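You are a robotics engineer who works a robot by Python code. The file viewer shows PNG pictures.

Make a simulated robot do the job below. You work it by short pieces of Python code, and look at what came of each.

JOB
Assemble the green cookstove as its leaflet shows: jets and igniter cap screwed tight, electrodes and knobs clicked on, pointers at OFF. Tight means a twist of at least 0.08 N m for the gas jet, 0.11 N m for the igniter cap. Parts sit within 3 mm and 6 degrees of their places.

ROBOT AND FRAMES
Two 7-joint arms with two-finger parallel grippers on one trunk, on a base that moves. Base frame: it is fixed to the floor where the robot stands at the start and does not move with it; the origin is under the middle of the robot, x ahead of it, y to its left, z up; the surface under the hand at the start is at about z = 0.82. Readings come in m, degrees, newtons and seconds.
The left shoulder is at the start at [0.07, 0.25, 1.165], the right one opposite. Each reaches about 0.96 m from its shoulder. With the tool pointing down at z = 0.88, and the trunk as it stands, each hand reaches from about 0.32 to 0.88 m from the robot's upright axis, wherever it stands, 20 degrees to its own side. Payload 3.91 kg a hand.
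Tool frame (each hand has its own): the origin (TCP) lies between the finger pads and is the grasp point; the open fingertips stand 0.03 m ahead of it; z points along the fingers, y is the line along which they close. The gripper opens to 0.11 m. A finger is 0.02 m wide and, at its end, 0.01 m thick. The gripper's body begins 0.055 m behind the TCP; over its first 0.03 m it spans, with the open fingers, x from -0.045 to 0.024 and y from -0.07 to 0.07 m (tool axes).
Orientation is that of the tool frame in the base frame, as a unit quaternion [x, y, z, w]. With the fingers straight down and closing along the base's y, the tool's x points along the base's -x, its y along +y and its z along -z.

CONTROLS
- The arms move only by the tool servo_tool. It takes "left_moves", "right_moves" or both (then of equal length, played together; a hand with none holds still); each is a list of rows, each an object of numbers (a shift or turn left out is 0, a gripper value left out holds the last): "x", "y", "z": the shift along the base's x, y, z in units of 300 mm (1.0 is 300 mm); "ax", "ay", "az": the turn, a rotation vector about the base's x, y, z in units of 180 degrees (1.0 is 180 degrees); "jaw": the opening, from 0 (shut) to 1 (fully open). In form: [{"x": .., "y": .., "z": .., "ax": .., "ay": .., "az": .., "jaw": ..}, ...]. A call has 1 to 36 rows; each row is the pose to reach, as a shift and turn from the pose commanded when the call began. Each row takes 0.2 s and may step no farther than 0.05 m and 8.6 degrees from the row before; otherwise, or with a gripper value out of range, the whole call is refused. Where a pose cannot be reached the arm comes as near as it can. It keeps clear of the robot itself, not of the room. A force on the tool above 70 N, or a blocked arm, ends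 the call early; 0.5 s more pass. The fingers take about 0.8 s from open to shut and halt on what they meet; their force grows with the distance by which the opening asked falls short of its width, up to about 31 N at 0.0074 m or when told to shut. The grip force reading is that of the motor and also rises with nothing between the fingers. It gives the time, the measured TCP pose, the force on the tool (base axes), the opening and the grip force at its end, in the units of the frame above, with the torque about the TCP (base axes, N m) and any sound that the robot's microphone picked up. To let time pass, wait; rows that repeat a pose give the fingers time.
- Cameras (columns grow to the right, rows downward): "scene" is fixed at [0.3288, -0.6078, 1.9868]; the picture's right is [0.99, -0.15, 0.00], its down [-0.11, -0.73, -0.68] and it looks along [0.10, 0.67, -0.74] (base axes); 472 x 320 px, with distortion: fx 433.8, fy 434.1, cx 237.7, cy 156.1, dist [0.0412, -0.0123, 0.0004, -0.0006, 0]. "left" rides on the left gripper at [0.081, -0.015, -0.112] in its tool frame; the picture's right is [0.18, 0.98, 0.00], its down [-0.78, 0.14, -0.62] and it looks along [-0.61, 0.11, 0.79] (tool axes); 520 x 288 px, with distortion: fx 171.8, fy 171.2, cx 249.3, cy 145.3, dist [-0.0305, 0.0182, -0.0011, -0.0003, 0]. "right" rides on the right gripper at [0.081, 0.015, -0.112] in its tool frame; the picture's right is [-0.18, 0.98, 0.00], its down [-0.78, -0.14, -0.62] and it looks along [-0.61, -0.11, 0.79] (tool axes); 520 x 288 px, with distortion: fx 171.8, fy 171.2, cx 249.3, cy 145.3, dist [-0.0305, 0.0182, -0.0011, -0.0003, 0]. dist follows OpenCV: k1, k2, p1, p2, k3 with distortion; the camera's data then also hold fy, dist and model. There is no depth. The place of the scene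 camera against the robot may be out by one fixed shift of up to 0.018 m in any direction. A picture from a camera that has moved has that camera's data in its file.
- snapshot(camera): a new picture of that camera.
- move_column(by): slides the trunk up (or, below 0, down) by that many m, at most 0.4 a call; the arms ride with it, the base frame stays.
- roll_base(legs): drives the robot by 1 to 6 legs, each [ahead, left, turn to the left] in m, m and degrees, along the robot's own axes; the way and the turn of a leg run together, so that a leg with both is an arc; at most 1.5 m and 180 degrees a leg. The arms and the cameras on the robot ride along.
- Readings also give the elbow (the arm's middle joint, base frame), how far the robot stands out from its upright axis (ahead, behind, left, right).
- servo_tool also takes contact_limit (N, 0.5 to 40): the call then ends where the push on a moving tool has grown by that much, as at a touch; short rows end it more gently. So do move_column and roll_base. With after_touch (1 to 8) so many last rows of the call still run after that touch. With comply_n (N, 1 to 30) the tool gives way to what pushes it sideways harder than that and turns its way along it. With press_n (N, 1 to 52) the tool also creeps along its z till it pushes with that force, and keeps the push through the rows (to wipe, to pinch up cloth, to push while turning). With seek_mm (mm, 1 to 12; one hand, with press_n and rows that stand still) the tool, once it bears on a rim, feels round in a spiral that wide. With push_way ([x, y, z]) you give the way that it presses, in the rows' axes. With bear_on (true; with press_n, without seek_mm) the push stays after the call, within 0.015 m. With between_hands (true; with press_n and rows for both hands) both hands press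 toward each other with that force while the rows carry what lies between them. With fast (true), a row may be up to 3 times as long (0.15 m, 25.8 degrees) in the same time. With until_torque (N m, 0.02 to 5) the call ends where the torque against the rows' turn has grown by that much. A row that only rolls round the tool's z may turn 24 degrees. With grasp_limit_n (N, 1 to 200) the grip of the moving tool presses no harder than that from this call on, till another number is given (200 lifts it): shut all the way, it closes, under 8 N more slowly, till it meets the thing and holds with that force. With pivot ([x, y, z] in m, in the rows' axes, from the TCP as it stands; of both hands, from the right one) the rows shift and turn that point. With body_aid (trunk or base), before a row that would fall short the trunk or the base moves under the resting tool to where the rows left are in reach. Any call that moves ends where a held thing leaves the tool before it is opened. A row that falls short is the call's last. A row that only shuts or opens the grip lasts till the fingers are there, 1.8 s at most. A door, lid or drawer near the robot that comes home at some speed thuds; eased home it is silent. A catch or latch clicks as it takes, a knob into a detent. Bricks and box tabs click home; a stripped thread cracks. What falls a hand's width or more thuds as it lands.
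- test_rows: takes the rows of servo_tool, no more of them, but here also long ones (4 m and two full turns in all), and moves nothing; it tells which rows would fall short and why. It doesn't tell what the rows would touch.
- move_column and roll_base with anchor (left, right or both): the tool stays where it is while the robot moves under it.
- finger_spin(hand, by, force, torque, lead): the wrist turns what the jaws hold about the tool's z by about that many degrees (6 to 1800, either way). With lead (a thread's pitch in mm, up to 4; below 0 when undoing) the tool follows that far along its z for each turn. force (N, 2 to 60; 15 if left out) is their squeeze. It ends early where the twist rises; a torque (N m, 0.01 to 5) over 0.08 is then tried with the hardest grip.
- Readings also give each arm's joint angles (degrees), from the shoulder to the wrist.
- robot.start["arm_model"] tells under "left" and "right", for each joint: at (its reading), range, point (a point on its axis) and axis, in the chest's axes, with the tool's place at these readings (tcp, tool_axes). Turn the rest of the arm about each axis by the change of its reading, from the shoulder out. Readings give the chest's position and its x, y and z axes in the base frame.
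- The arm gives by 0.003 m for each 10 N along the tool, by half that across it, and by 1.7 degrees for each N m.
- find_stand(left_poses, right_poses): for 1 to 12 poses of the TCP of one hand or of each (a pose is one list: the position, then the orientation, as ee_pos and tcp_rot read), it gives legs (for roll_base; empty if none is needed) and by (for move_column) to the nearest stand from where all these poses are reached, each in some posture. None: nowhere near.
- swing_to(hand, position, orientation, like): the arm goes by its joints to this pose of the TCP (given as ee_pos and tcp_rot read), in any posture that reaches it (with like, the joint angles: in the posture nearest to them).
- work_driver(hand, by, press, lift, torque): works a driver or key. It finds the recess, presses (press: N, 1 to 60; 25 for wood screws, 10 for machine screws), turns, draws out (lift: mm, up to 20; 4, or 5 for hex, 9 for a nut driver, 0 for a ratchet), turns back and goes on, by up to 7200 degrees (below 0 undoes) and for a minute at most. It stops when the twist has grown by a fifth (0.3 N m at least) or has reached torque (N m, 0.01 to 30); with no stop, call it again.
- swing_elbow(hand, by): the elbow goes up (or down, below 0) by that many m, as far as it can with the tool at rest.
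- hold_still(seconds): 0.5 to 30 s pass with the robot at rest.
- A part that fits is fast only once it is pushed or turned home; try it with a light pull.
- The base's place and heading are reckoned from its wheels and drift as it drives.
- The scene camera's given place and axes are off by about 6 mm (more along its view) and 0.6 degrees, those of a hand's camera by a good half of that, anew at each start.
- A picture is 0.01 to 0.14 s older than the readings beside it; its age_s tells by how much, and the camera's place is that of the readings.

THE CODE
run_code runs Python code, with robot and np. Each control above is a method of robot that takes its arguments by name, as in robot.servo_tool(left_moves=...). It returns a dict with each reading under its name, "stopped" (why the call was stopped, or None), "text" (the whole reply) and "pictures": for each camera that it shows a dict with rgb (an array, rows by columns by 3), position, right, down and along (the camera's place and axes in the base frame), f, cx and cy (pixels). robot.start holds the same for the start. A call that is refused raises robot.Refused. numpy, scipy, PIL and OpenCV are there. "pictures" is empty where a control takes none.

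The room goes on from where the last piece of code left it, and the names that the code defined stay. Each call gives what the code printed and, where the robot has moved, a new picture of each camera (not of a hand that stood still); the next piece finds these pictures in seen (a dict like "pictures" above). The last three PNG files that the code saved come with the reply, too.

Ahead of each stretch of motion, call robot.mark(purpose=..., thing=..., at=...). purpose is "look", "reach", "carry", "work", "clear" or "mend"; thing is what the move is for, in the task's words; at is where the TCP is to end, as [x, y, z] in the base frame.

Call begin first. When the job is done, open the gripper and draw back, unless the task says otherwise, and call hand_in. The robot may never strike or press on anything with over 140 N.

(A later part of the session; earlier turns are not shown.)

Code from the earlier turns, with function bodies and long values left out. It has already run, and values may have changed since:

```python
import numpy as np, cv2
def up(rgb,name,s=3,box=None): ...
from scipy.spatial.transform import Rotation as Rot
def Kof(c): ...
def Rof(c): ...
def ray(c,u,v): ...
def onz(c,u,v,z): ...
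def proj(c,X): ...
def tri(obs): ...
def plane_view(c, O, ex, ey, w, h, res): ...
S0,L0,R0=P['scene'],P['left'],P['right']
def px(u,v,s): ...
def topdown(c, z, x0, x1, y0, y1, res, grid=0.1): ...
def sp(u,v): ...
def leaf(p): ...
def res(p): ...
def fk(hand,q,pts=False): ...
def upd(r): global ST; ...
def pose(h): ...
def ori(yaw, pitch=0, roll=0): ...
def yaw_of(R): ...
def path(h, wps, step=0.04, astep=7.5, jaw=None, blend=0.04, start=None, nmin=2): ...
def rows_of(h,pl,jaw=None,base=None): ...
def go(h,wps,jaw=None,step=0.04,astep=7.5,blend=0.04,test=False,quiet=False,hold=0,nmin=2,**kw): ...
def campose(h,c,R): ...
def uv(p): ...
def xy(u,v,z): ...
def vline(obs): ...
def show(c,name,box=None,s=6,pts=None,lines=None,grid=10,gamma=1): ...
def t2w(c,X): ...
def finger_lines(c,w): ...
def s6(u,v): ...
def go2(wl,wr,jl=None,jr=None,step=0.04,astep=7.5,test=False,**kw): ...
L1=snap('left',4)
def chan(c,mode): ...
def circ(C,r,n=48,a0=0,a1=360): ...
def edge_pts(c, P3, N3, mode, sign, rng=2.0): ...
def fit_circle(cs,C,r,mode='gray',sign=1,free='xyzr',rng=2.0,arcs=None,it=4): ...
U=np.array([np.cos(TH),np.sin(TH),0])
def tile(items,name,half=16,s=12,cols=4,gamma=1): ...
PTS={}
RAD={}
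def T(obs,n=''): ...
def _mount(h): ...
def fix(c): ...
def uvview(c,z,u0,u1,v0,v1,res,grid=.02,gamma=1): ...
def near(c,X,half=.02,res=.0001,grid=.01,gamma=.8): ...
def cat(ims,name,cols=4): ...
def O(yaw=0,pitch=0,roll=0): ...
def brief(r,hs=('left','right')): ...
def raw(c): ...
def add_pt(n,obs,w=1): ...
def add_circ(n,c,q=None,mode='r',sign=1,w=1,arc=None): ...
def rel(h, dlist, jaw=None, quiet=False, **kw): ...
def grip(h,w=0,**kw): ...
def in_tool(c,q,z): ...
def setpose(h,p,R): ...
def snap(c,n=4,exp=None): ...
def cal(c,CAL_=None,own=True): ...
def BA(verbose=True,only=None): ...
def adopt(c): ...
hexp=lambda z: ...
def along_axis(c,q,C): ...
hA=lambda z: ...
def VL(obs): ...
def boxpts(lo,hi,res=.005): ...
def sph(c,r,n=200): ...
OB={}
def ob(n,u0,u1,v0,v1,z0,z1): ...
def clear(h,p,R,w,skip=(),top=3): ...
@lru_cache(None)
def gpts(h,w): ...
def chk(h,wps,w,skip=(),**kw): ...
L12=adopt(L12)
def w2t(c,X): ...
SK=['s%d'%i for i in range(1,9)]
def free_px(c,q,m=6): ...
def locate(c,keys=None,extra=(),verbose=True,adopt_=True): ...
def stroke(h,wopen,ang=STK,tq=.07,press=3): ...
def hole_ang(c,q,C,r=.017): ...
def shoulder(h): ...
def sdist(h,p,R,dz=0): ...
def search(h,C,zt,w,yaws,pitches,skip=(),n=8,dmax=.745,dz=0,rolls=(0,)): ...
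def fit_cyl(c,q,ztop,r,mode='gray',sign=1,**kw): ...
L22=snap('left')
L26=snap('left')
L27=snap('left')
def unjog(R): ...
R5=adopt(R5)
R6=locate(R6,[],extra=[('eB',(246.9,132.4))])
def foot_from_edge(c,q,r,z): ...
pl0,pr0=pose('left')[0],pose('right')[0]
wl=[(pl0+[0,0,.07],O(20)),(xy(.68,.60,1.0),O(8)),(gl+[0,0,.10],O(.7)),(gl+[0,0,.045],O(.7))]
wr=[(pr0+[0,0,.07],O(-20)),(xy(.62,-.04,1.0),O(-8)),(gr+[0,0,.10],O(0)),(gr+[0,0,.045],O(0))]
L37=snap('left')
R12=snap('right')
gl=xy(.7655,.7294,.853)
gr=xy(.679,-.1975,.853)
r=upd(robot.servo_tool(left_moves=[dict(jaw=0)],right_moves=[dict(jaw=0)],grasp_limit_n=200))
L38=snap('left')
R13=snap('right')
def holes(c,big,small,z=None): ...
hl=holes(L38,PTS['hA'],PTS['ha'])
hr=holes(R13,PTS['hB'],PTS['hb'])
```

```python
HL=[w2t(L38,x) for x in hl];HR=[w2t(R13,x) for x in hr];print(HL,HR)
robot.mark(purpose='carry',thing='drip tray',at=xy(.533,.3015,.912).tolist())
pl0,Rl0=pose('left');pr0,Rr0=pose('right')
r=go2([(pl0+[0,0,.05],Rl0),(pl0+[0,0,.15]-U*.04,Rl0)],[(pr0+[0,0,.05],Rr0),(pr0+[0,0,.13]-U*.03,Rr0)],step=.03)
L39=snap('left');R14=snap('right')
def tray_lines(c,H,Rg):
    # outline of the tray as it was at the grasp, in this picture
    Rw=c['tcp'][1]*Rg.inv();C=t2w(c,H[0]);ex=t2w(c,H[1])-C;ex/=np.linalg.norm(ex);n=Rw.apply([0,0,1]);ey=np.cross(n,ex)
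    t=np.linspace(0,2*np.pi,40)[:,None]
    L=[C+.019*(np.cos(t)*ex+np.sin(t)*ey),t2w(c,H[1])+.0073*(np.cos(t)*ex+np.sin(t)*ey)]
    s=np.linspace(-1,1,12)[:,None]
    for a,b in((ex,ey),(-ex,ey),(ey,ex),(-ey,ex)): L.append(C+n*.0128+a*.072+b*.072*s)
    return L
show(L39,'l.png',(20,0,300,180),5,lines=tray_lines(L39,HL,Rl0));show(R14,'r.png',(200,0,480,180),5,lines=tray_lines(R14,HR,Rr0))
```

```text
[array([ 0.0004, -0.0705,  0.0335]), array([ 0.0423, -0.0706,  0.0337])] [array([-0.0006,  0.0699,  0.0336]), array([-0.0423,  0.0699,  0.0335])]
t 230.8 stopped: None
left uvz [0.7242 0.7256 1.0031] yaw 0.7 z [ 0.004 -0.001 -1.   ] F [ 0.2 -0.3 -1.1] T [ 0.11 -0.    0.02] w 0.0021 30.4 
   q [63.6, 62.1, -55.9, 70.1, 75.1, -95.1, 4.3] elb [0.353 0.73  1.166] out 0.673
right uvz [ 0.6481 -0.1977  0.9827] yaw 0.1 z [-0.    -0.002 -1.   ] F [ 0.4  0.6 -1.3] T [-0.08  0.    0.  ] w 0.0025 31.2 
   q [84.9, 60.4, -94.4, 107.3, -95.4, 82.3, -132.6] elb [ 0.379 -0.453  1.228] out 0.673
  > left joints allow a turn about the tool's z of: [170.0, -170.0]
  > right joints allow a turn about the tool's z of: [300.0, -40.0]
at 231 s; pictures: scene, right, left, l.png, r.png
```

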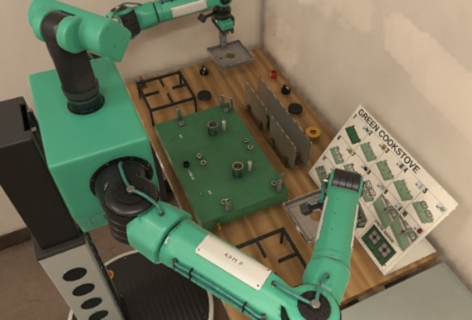

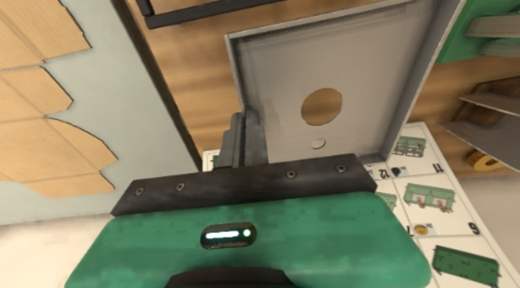

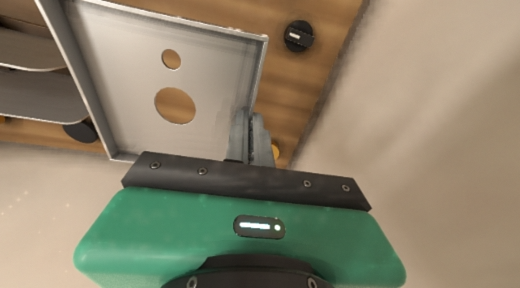

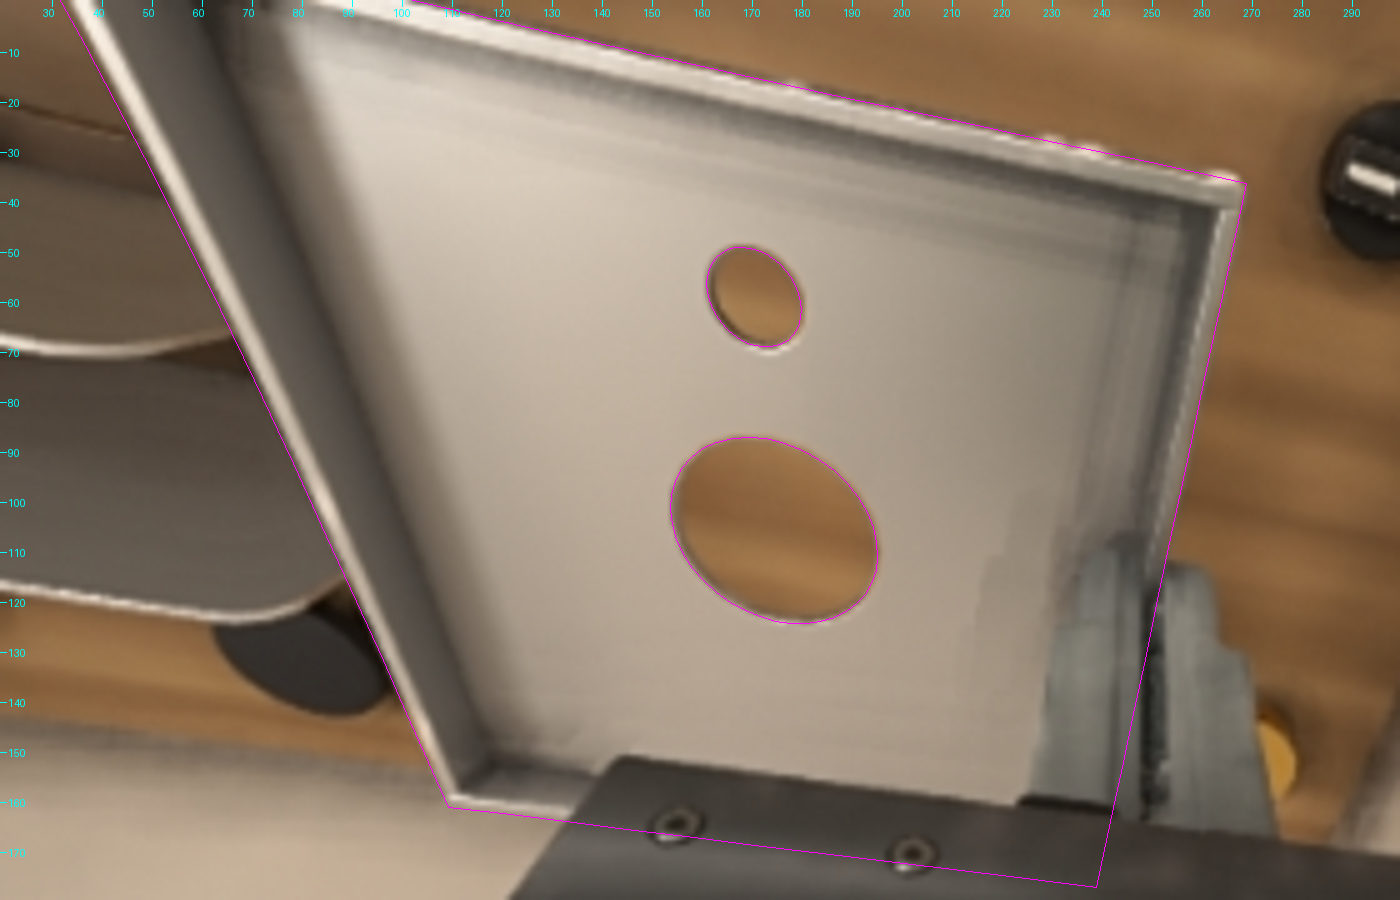

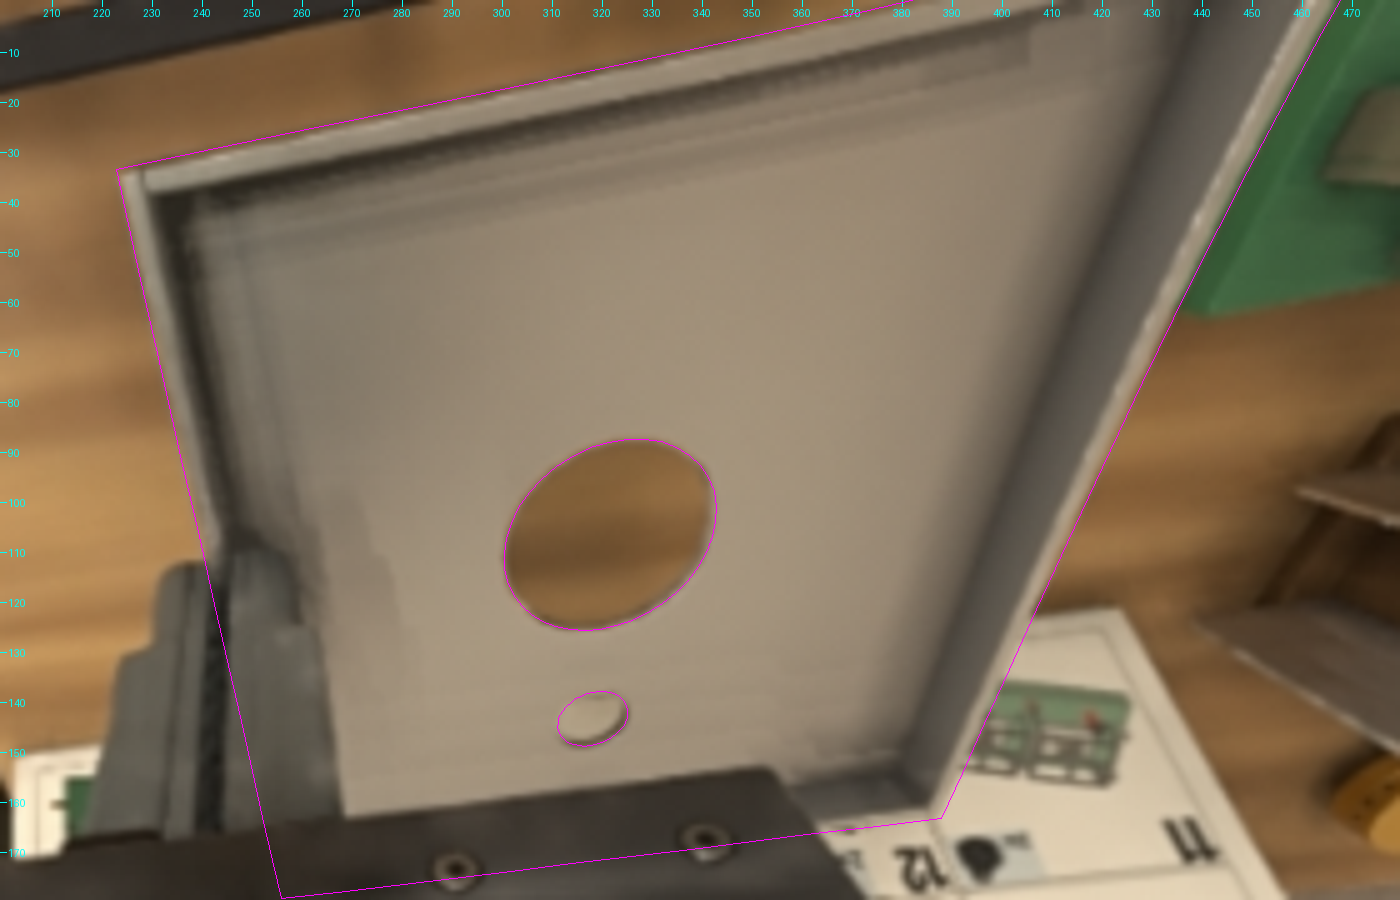

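```python
def tray_pose(H,Rg,C,yaw_dir):
    # tool pose that puts the big hole at C with the small hole toward yaw_dir (deg in the table frame)
    e=uv(Rg.apply(H[1]-H[0]));a=yaw_dir-np.degrees(np.arctan2(e[1],e[0]));R=Rot.from_euler('z',a,degrees=True)*Rg
    return np.array(C)-R.apply(H[0]),R
RgL,RgR=L38['tcp'][1],R13['tcp'][1]
cL=PTS['bL']*[1,1,0];cR=PTS['bR']*[1,1,0]
wl=[tray_pose(HL,RgL,xy(.68,.59,.975),135),tray_pose(HL,RgL,xy(.63,.515,.975),90),tray_pose(HL,RgL,xy(.575,.435,.972),40),tray_pose(HL,RgL,cL+[0,0,.96],0),tray_pose(HL,RgL,cL+[0,0,.936],0)]
wr=[tray_pose(HR,RgR,xy(.6,-.04,.965),0),tray_pose(HR,RgR,cR+[0,0,.962],0),tray_pose(HR,RgR,cR+[0,0,.936],0)]
chk('left',wl,.003);chk('right',wr,.003);go2(wl,wr,test=True)
r=go2(wl,wr)
L40=snap('left');R15=snap('right')
def burner_lines(b,p): return [circ(PTS[b]*[1,1,0]+[0,0,.919],.018,40,0,359.9),circ(PTS[p]*[1,1,0]+[0,0,.916],.0055,20,0,359.9)]
show(L40,'l.png',s=3,lines=tray_lines(L40,HL,RgL)+burner_lines('bL','pL'),pts=[PTS[k] for k in SK]);show(R15,'r.png',s=3,lines=tray_lines(R15,HR,RgR)+burner_lines('bR','pR'),pts=[PTS[k] for k in SK])
```

```text
26 rows; min clearance [(0.0316, 'tips', 'sideL', 11), (0.0354, 'tips', 'sideL', 12), (0.0355, 'tips', 'sideL', 10)]
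10 rows; min clearance [(0.0437, 'tips', 'tubeR', 9), (0.0525, 'tips', 'tubeR', 8), (0.0605, 'tips', 'pSR', 6)]
left hand would fall short: row 25, 26 (row 25: joint 6, 7 at its end (1 is at the shoulder); short by 0.006 m and 78.0 degrees; another posture of the arm reaches the last pose; with body_aid the robot looks for a place from which the rows are in reach)
t 236.5 stopped: None
left uvz [0.5318 0.3031 0.9705] yaw -180.0 z [ 0.002  0.002 -1.   ] F [-0.4  0.  -1.8] T [-0.07  0.01 -0.04] w 0.0021 31.8 
   q [63.2, 45.6, -73.9, 127.1, 72.7, -98.0, -102.4] elb [0.429 0.659 1.115] out 0.6
right uvz [0.5334 0.0909 0.9698] yaw -0.4 z [-0.006  0.003 -1.   ] F [-0.3  0.1 -1.3] T [-0.11 -0.01 -0.02] w 0.0025 30.7 
   q [83.1, 27.0, -95.9, 119.2, -99.8, 84.9, -86.5] elb [ 0.525 -0.279  1.196] out 0.6
  > left joints allow a turn about the tool's z of: [70.0, -280.0]
  > right joints allow a turn about the tool's z of: [270.0, -80.0]
at 237 s; pictures: scene, right, left, l.png, r.png
```

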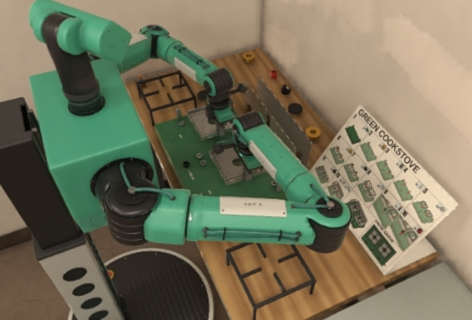

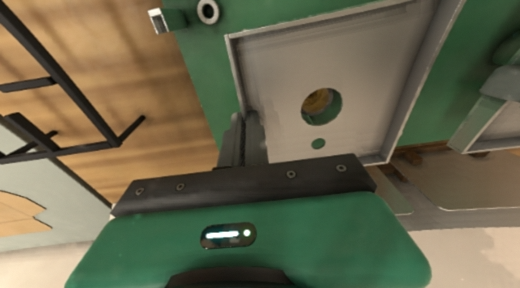

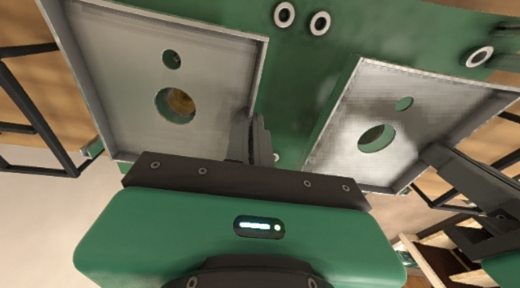

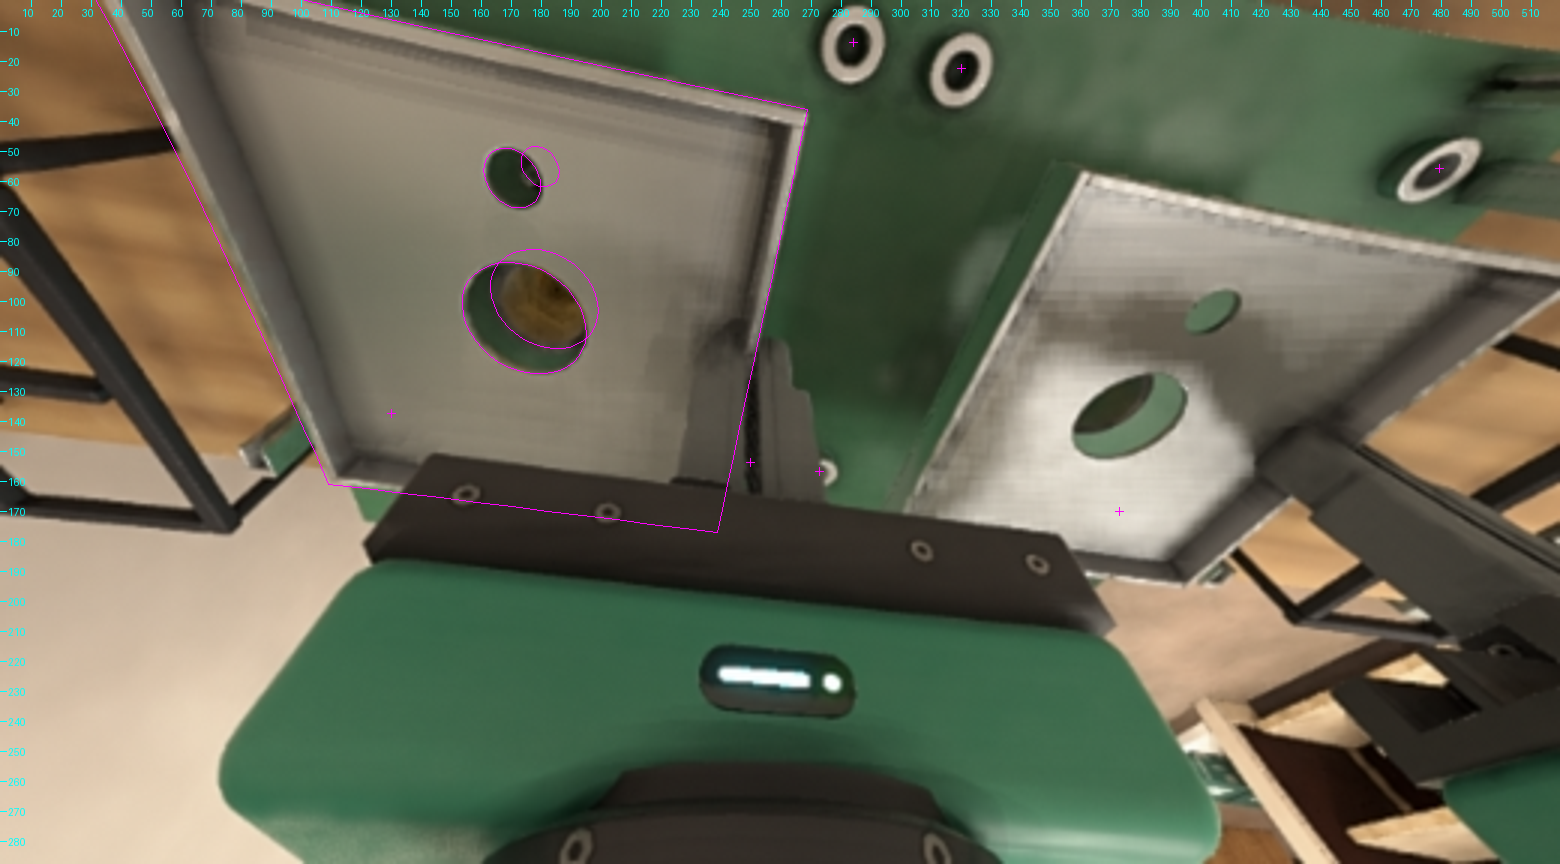

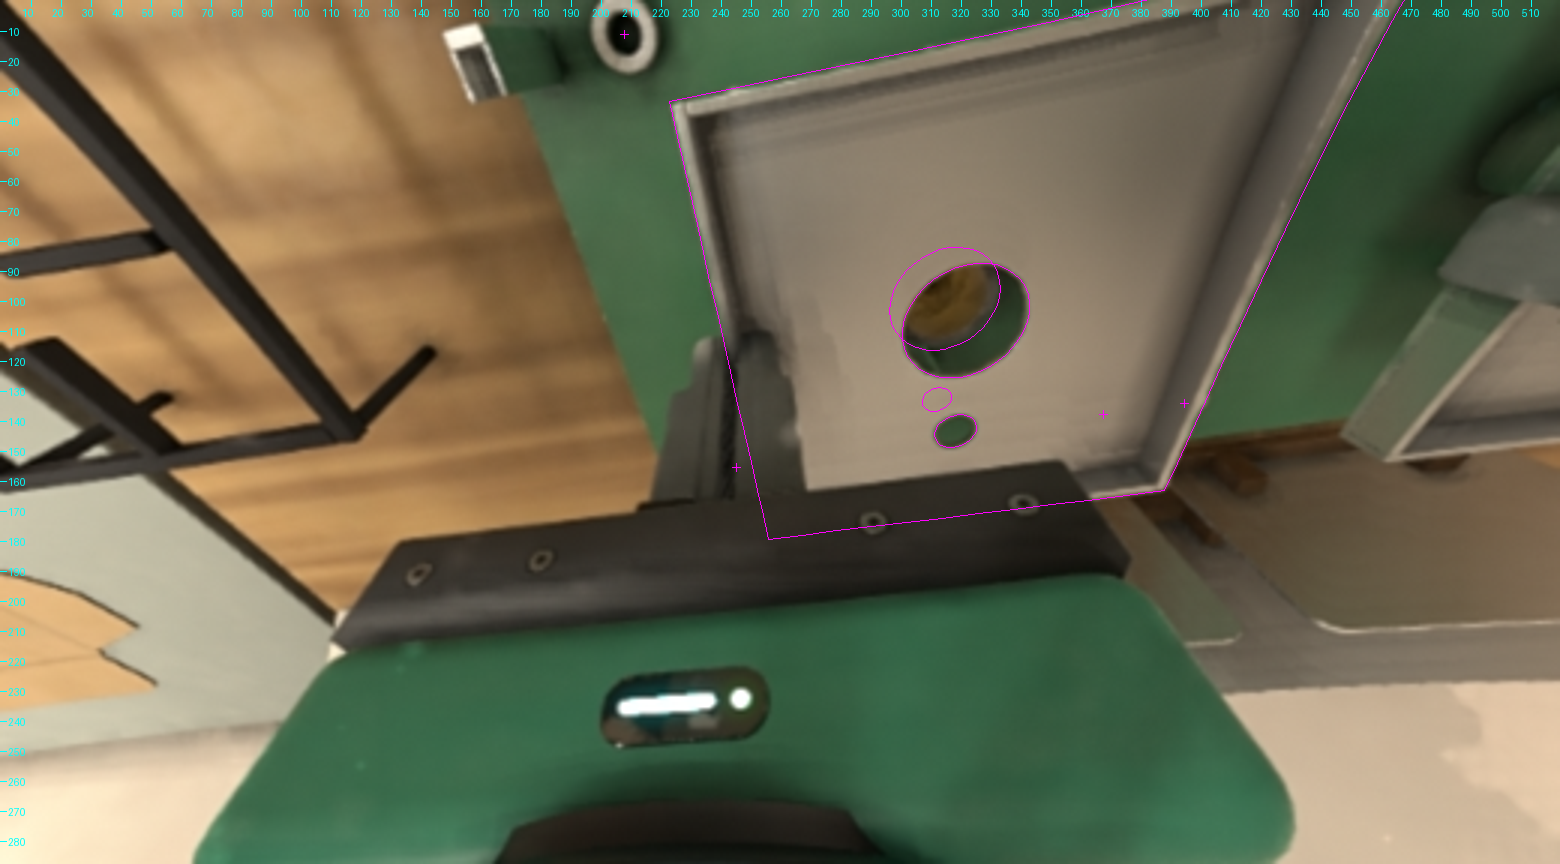

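```python
L40=locate(L40,['s2','s3','s4']);print(add_circ('s8',R15,None,'gray',1,arc=(-110,90)));R15=locate(R15,[])
def tray_err(c,H,b,p):
    a=uv(t2w(c,H[0])-PTS[b]);e=uv(t2w(c,H[1])-PTS[p]);print('big',(a[:2]*1000).round(1),'small',(e[:2]*1000).round(1),'z',t2w(c,H[0])[2].round(4));return a,e
tray_err(L40,HL,'bL','pL');tray_err(R15,HR,'bR','pR')
r=go2([tray_pose(HL,RgL,cL+[0,0,.9255],0)],[tray_pose(HR,RgR,cR+[0,0,.9255],0)],step=.006)
L41=locate(snap('left'),['s2','s3','s4']);R16=snap('right');print(add_circ('s8',R16,None,'gray',1,arc=(-100,80)));R16=locate(R16,[])
tray_err(L41,HL,'bL','pL');tray_err(R16,HR,'bR','pR')
cat([show(L41,None,(145,40,215,130),9,lines=burner_lines('bL','pL'),gamma=.7),show(R16,None,(285,70,355,160),9,lines=burner_lines('bR','pR'),gamma=.7)],'a.png')
```

```text
located ['s3', 's4'] shift mm [ 0.7 -0.  -0.1] res 0.09
(array([207.4968,  10.7426]), 0.13)
located [] shift mm [ 0.4  0.1 -0. ] res 0.03
big [1.3 0.8] small [1.2 0.9] z 0.9361
big [0.7 1.1] small [0.9 0.8] z 0.9361
t 237.4 stopped: None
left uvz [0.5322 0.3029 0.9581] yaw -180.0 z [ 0.002  0.002 -1.   ] F [ 1.3 -0.3 -2.1] T [-0.07 -0.01  0.01] w 0.0021 31.7 
   q [62.3, 45.5, -74.7, 126.8, 71.3, -97.2, -102.6] elb [0.427 0.658 1.111] out 0.599
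right uvz [0.532  0.09   0.9583] yaw 0.0 z [ 0.002 -0.002 -1.   ] F [-0.1 -0.2 -1.8] T [-0.06 -0.04  0.01] w 0.0025 30.4 
   q [82.3, 26.8, -96.9, 119.0, -101.4, 84.5, -86.8] elb [ 0.531 -0.279  1.194] out 0.599
  > left joints allow a turn about the tool's z of: [70.0, -280.0]
  > right joints allow a turn about the tool's z of: [270.0, -80.0]
located ['s3', 's4'] shift mm [ 0.4 -1.   0.5] res 0.12
(array([207.3383,   9.6165]), 0.17)
located [] shift mm [ 0.3 -0.2  0. ] res 0.03
big [0.2 0.2] small [0.2 0.3] z 0.9248
big [-0.1 -0.2] small [ 0.  -0.2] z 0.9244
at 237 s; pictures: scene, right, left, a.png
```

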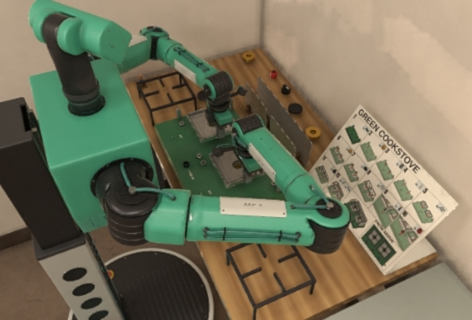

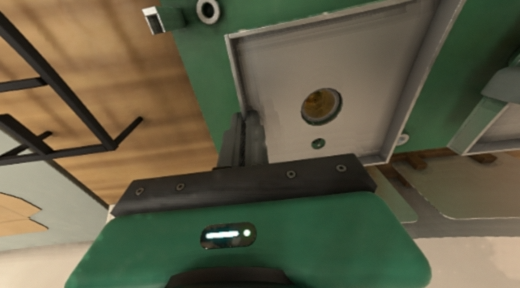

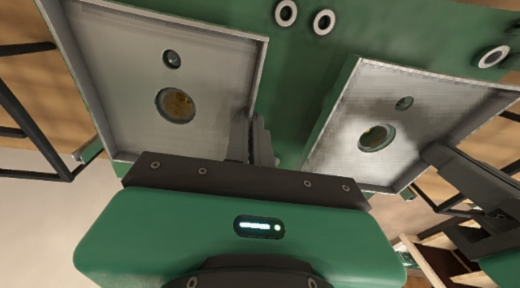

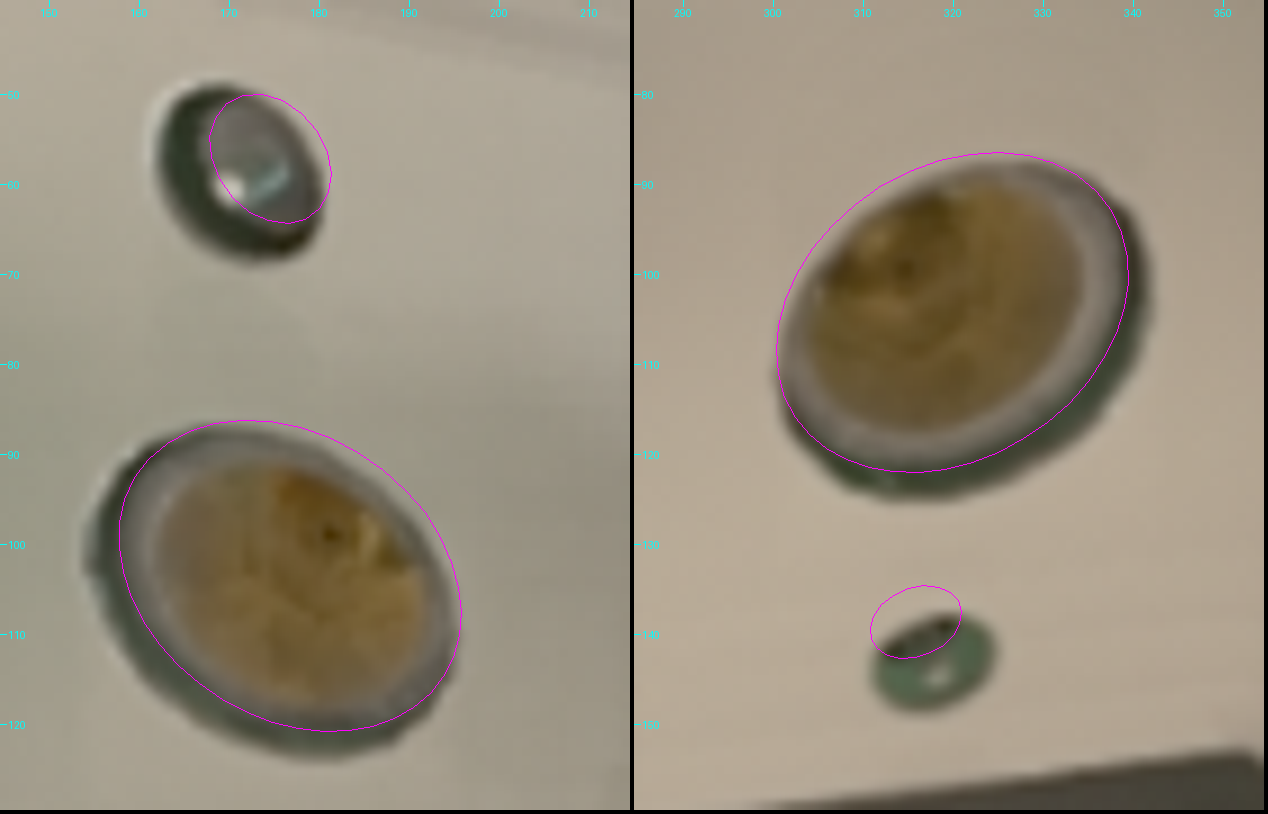

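```python
rows=[dict(z=-d/.3) for d in np.r_[np.arange(1,10)*.0045,.043,.045,.047,.049]]
r=upd(robot.servo_tool(left_moves=rows,right_moves=rows,contact_limit=4));brief(r)
L42=locate(snap('left'),['s3','s4']);R17=snap('right')
tray_err(L42,HL,'bL','pL');tray_err(R17,HR,'bR','pR')
show(L42,'l.png',(20,0,300,180),4,lines=tray_lines(L42,HL,RgL));show(R17,'r.png',(200,0,480,180),4,lines=tray_lines(R17,HR,RgR))
```

```text
t 238.5 stopped: stopped in row 3 (right hand): the force on the tool changed by as much as was asked; the commanded pose now lies on the row's line, as far along as the tool got
left uvz [0.531  0.3026 0.9524] yaw -180.0 z [ 0.002  0.002 -1.   ] F [ 0.1 -0.4 -1.1] T [-0.09  0.02 -0.01] w 0.0021 31.5 
   q [61.8, 45.5, -75.0, 126.7, 70.6, -96.8, -102.7] elb [0.428 0.659 1.111] out 0.599
right uvz [0.5331 0.0899 0.9546] yaw 0.0 z [ 0.002 -0.002 -1.   ] F [ 0.5  0.2 -1.6] T [-0.1   0.02  0.05] w 0.0025 30.5 
   q [82.0, 26.8, -97.2, 118.8, -101.9, 84.3, -86.9] elb [ 0.53  -0.279  1.189] out 0.599
  > left joints allow a turn about the tool's z of: [70.0, -280.0]
  > right joints allow a turn about the tool's z of: [270.0, -80.0]
  > stopped in row 3 (right hand): the force on the tool changed by as much as was asked; the commanded pose now lies on the row's line, as far along as the tool got
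located ['s3'] shift mm [ 0.6 -0.2  0.1] res 0.06
big [-0.2  0. ] small [-0.3  0.1] z 0.9197
big [ 0.9 -0.2] small [ 1.1 -0.2] z 0.9205
at 238 s; pictures: scene, right, left, l.png, r.png
```

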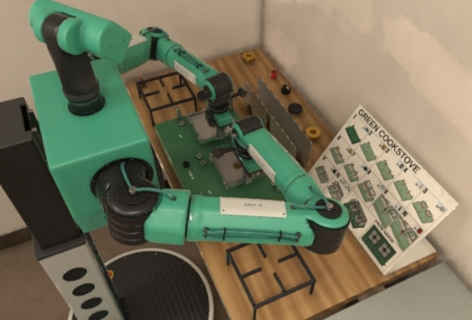

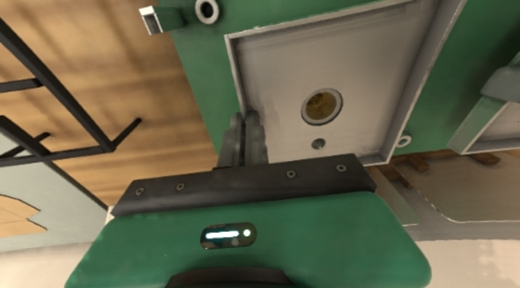

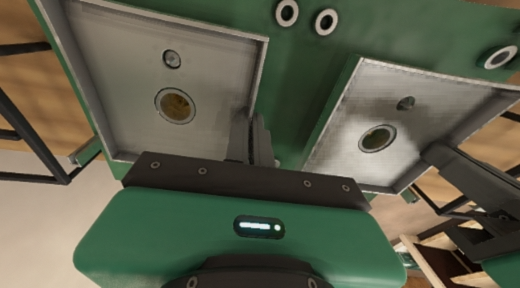

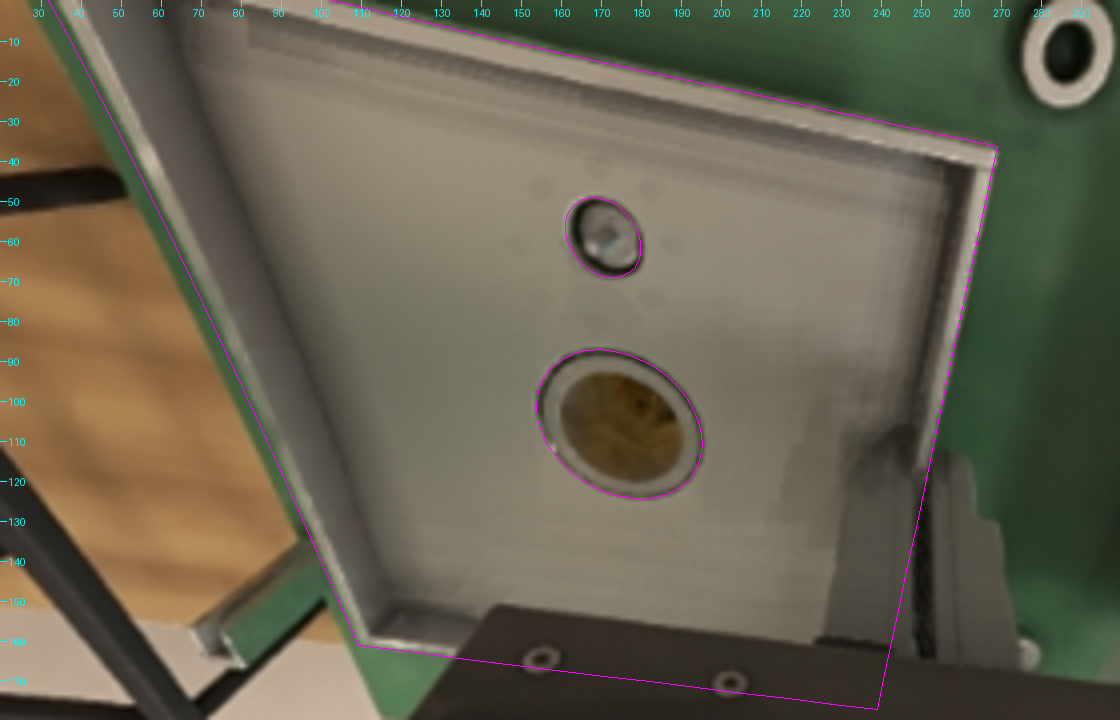

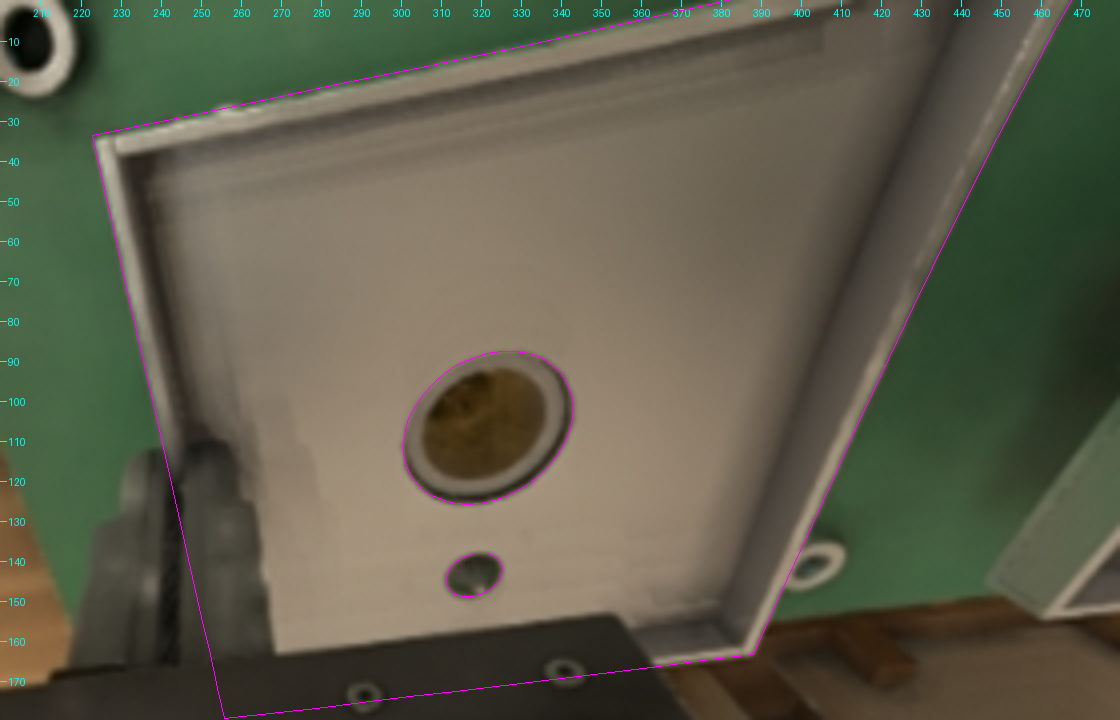

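```python
for c,H,b in ((R17,HR,'bR'),(R16,HR,'bR'),(L42,HL,'bL')):
    p,e=fit_circle([c],PTS[b]*[1,1,0]+[0,0,.9188],.014,'b',-1,'xyr',arcs=[(-80,130)] if b=='bR' else [(40,260)],rng=2.5)
    print(uv(p[:3]),p[3],e,'hole-tube mm',(uv(t2w(c,H[0])-p[:3])*1000).round(1))
cat([show(R17,None,(295,80,350,155),11,gamma=.7),show(L42,None,(150,45,205,130),10,gamma=.7)],'a.png')
```

```text
[0.5333 0.1593 0.9188] 0.013937683103455521 0.08 hole-tube mm [0.8 0.4 1.7]
[0.532  0.1592 0.9188] 0.01401708901085988 0.1 hole-tube mm [1.1 0.5 5.6]
[0.5317 0.372  0.9188] 0.014110041931060278 0.09 hole-tube mm [ 0.5 -0.   0.9]
at 238 s; pictures: a.png
```

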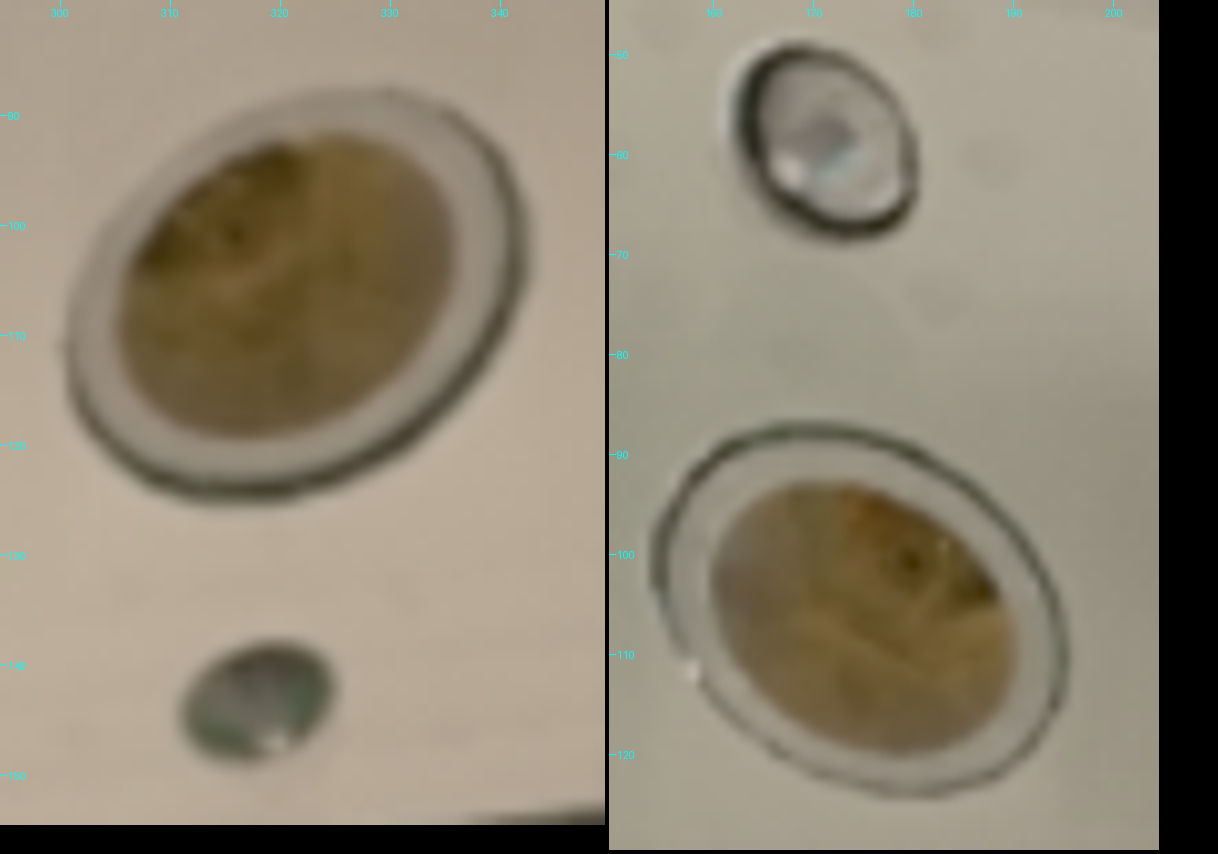

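```python
dr=xy(-.001,-.0004,0)/.3;dl=xy(-.0003,0,0)/.3
zs=np.r_[-.0005,-.0005,.002,.005,np.arange(2,9)*.0045,.039,.041,.043,.045]
rr=[dict(x=float(dr[0]),y=float(dr[1]),z=float(-d/.3)) for d in zs];rl=[dict(x=float(dl[0]),y=float(dl[1]),z=float(-max(d,0)/.3)) for d in zs]
r=upd(robot.servo_tool(left_moves=rl,right_moves=rr,contact_limit=4));brief(r)
L43=locate(snap('left'),['s3','s4']);R18=snap('right')
tray_err(L43,HL,'bL','pL');tray_err(R18,HR,'bR','pR')
show(L43,'l.png',(20,0,300,180),4,lines=tray_lines(L43,HL,RgL));show(R18,'r.png',(200,0,480,180),4,lines=tray_lines(R18,HR,RgR))
```

```text
t 242.0 stopped: stopped in row 15 (left hand): the force on the tool changed by as much as was asked; the commanded pose now lies on the row's line, as far along as the tool got
left uvz [0.5316 0.2997 0.9129] yaw -180.0 z [ 0.003  0.004 -1.   ] F [ 0.6 -0.5 -0.7] T [-0.01  0.13  0.04] w 0.0021 31.2 
   q [58.4, 45.3, -77.6, 124.5, 65.6, -93.5, -104.0] elb [0.418 0.654 1.09 ] out 0.597
right uvz [0.5311 0.0896 0.9142] yaw 0.0 z [ 0.002 -0.002 -1.   ] F [ 0.4 -0.2 -2.1] T [-0.1   0.02 -0.02] w 0.0025 31.0 
   q [78.5, 26.5, -99.9, 117.1, -106.5, 81.7, -87.2] elb [ 0.525 -0.275  1.164] out 0.597
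  > left joints allow a turn about the tool's z of: [70.0, -290.0]
  > right joints allow a turn about the tool's z of: [270.0, -80.0]
  > stopped in row 15 (left hand): the force on the tool changed by as much as was asked; the commanded pose now lies on the row's line, as far along as the tool got
big [-0.2 -1.1] small [-0.2 -1. ] z 0.88
big [-1.7 -0.5] small [-1.5 -0.4] z 0.8805
at 242 s; pictures: scene, right, left, l.png, r.png
```

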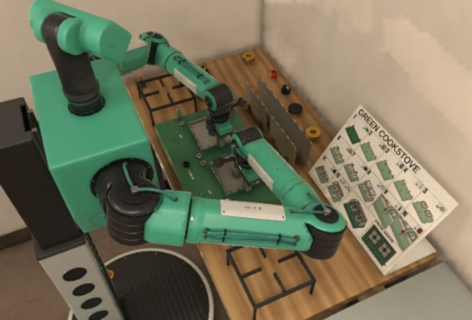

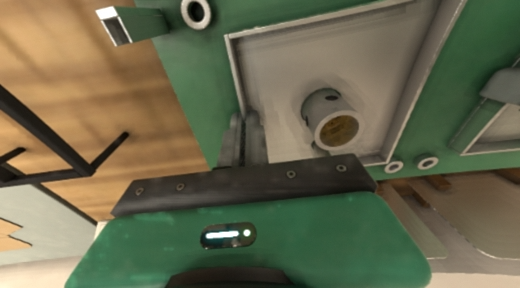

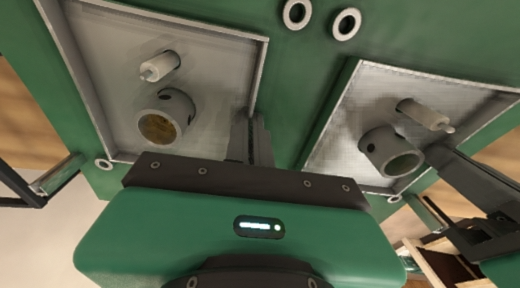

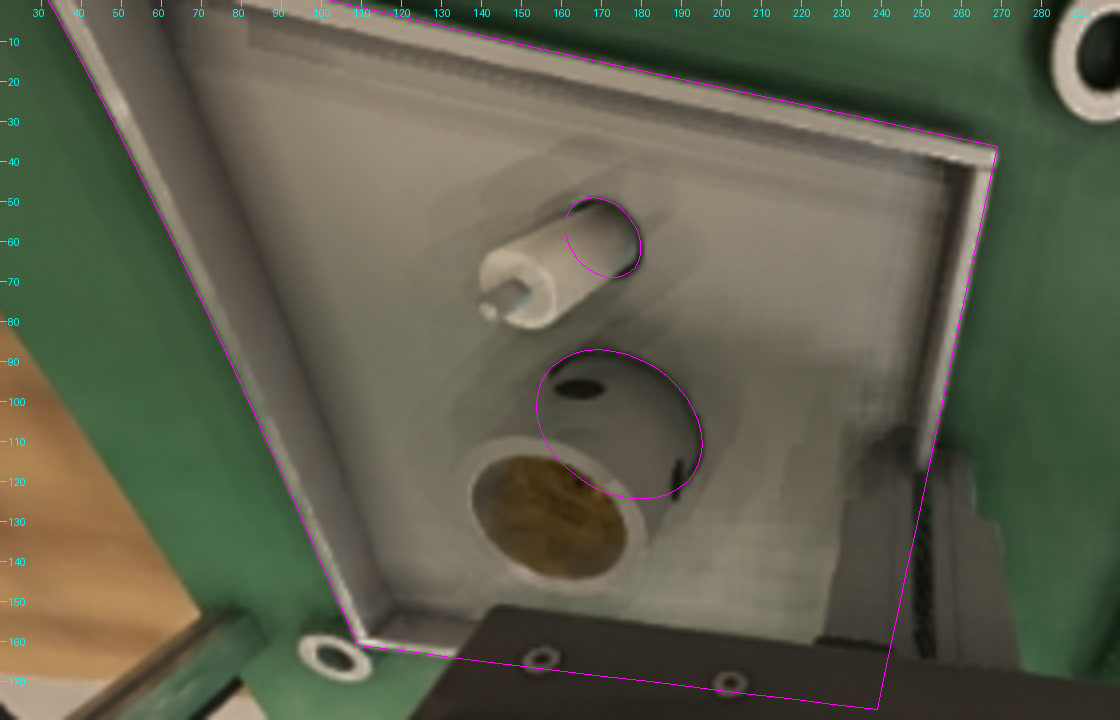

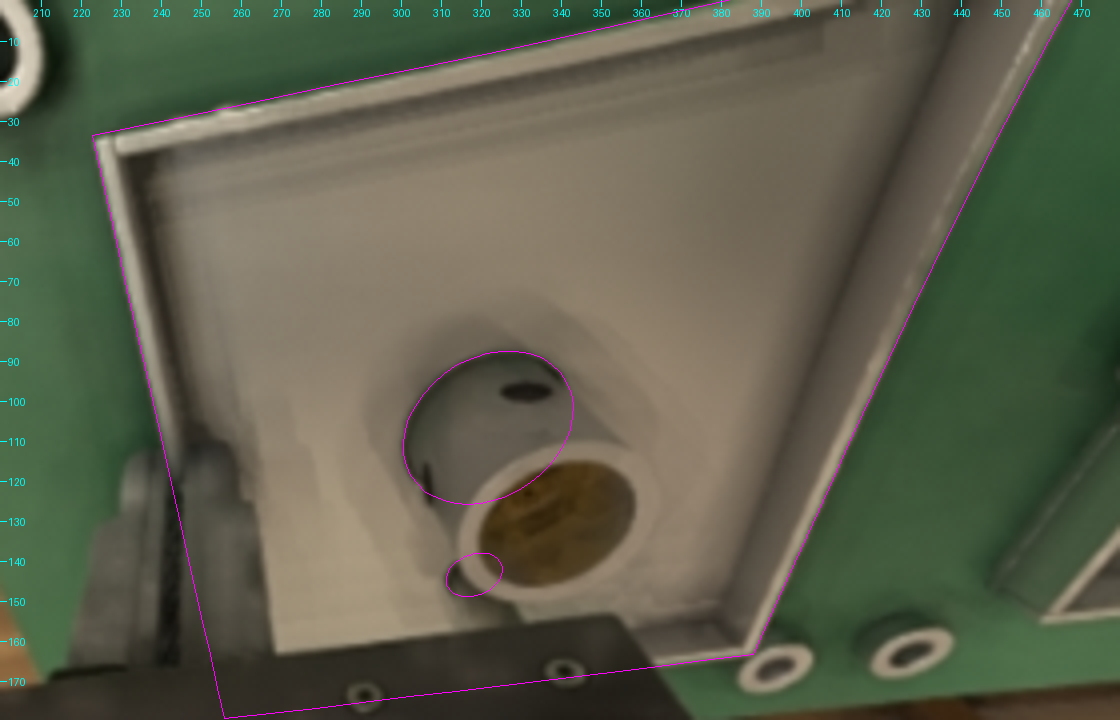

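```python
r=rel('right',[(.0007,.0003,-.001*i) for i in range(1,5)],contact_limit=3)
del OB['trayA'],OB['trayB']
ob('trayL',.46,.605,.30,.444,.8,.893);ob('trayR',.461,.606,.088,.232,.8,.893);ob('wallL',-1,1.2,.862,1,0,2)
hA_=T([(L0,px(1196,447,3)),(L12,(25.5,240.5)),(L26,(171.8,113.3)),(L1,px(1437,505,3))],'head A')
p,e=fit_circle([cal(L26),cal(L12)],hA_,.0115,'r',-1);print(uv(p[:3]),p[3],e);headA=p[:3]
p,e=fit_circle([cal(L26)],headA,.028,'rb',1,'xyr',arcs=[(-30,120)]);print(uv(p[:3]),p[3],e)
p,e=fit_circle([cal(L22)],xy(.886,.255,headA[2]),.028,'rb',1,'xyr',arcs=[(200,350)],rng=4);print('headB',uv(p[:3]),p[3],e);headB=p[:3]
cat([show(cal(L27),None,(120,115,190,165),10,gamma=.8),show(cal(L26),None,(140,85,205,135),10,gamma=.8)],'a.png')
for dz in (0,-.08):
    print('dz',dz);search('left',headA*[1,1,0]+[0,0,.833],.024,.072,range(0,91,15),(10,15,20,25),('headA',),n=3,dz=dz,dmax=.745)
    search('left',headB*[1,1,0]+[0,0,.833],.024,.072,range(-100,1,10),(0,5,10,15,20),('headB',),n=3,dz=dz,dmax=.755)
```

```text
t 243.3 stopped: stopped in row 4 (right hand): the force on the tool changed by as much as was asked; the commanded pose now lies on the row's line, as far along as the tool got
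right uvz [0.5326 0.0891 0.9128] yaw 0.0 z [ 0.002  0.002 -1.   ] F [-0.3 -0.2 -0.5] T [0.   0.05 0.  ] w 0.0025 31.2 
   q [78.4, 26.6, -99.9, 117.0, -106.6, 81.5, -87.4] elb [ 0.524 -0.276  1.164] out 0.597
  > right joints allow a turn about the tool's z of: [270.0, -80.0]
  > stopped in row 4 (right hand): the force on the tool changed by as much as was asked; the commanded pose now lies on the row's line, as far along as the tool got
head A [0.8737 0.7928 0.8402] [0.0026, 0.0017, 0.0008, 0.0013]
[0.8751 0.7932 0.8393] 0.01196821826604894 0.23
[0.8747 0.7931 0.8393] 0.02781691857030118 0.07
headB [0.8854 0.2562 0.8393] 0.02834658040009471 0.07
dz 0
(0.0225, -70, 5, 0, np.float64(0.748), [(0.0225, 'fing', 'rack'), (0.0228, 'cam', 'back'), (0.0239, 'rail', 'wallB')])
(0.0223, -80, 5, 0, np.float64(0.751), [(0.0223, 'fing', 'rack'), (0.0244, 'rail', 'wallB'), (0.025, 'wrist', 'wallB')])
(0.022, -90, 5, 0, np.float64(0.754), [(0.022, 'wrist', 'wallB'), (0.0236, 'fing', 'rack'), (0.0266, 'rail', 'wallB')])
dz -0.08
(0.0222, 30, 25, 0, np.float64(0.743), [(0.0222, 'fing', 'wallL'), (0.0225, 'tips', 'wallL'), (0.0285, 'rail', 'wallL')])
(0.0225, -70, 5, 0, np.float64(0.731), [(0.0225, 'fing', 'rack'), (0.0228, 'cam', 'back'), (0.0239, 'rail', 'wallB')])
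(0.0223, -80, 5, 0, np.float64(0.734), [(0.0223, 'fing', 'rack'), (0.0244, 'rail', 'wallB'), (0.025, 'wrist', 'wallB')])
(0.022, -90, 0, 0, np.float64(0.74), [(0.022, 'wrist', 'wallB'), (0.0238, 'fing', 'rack'), (0.0266, 'rail', 'wallB')])
at 243 s; pictures: scene, a.png
```

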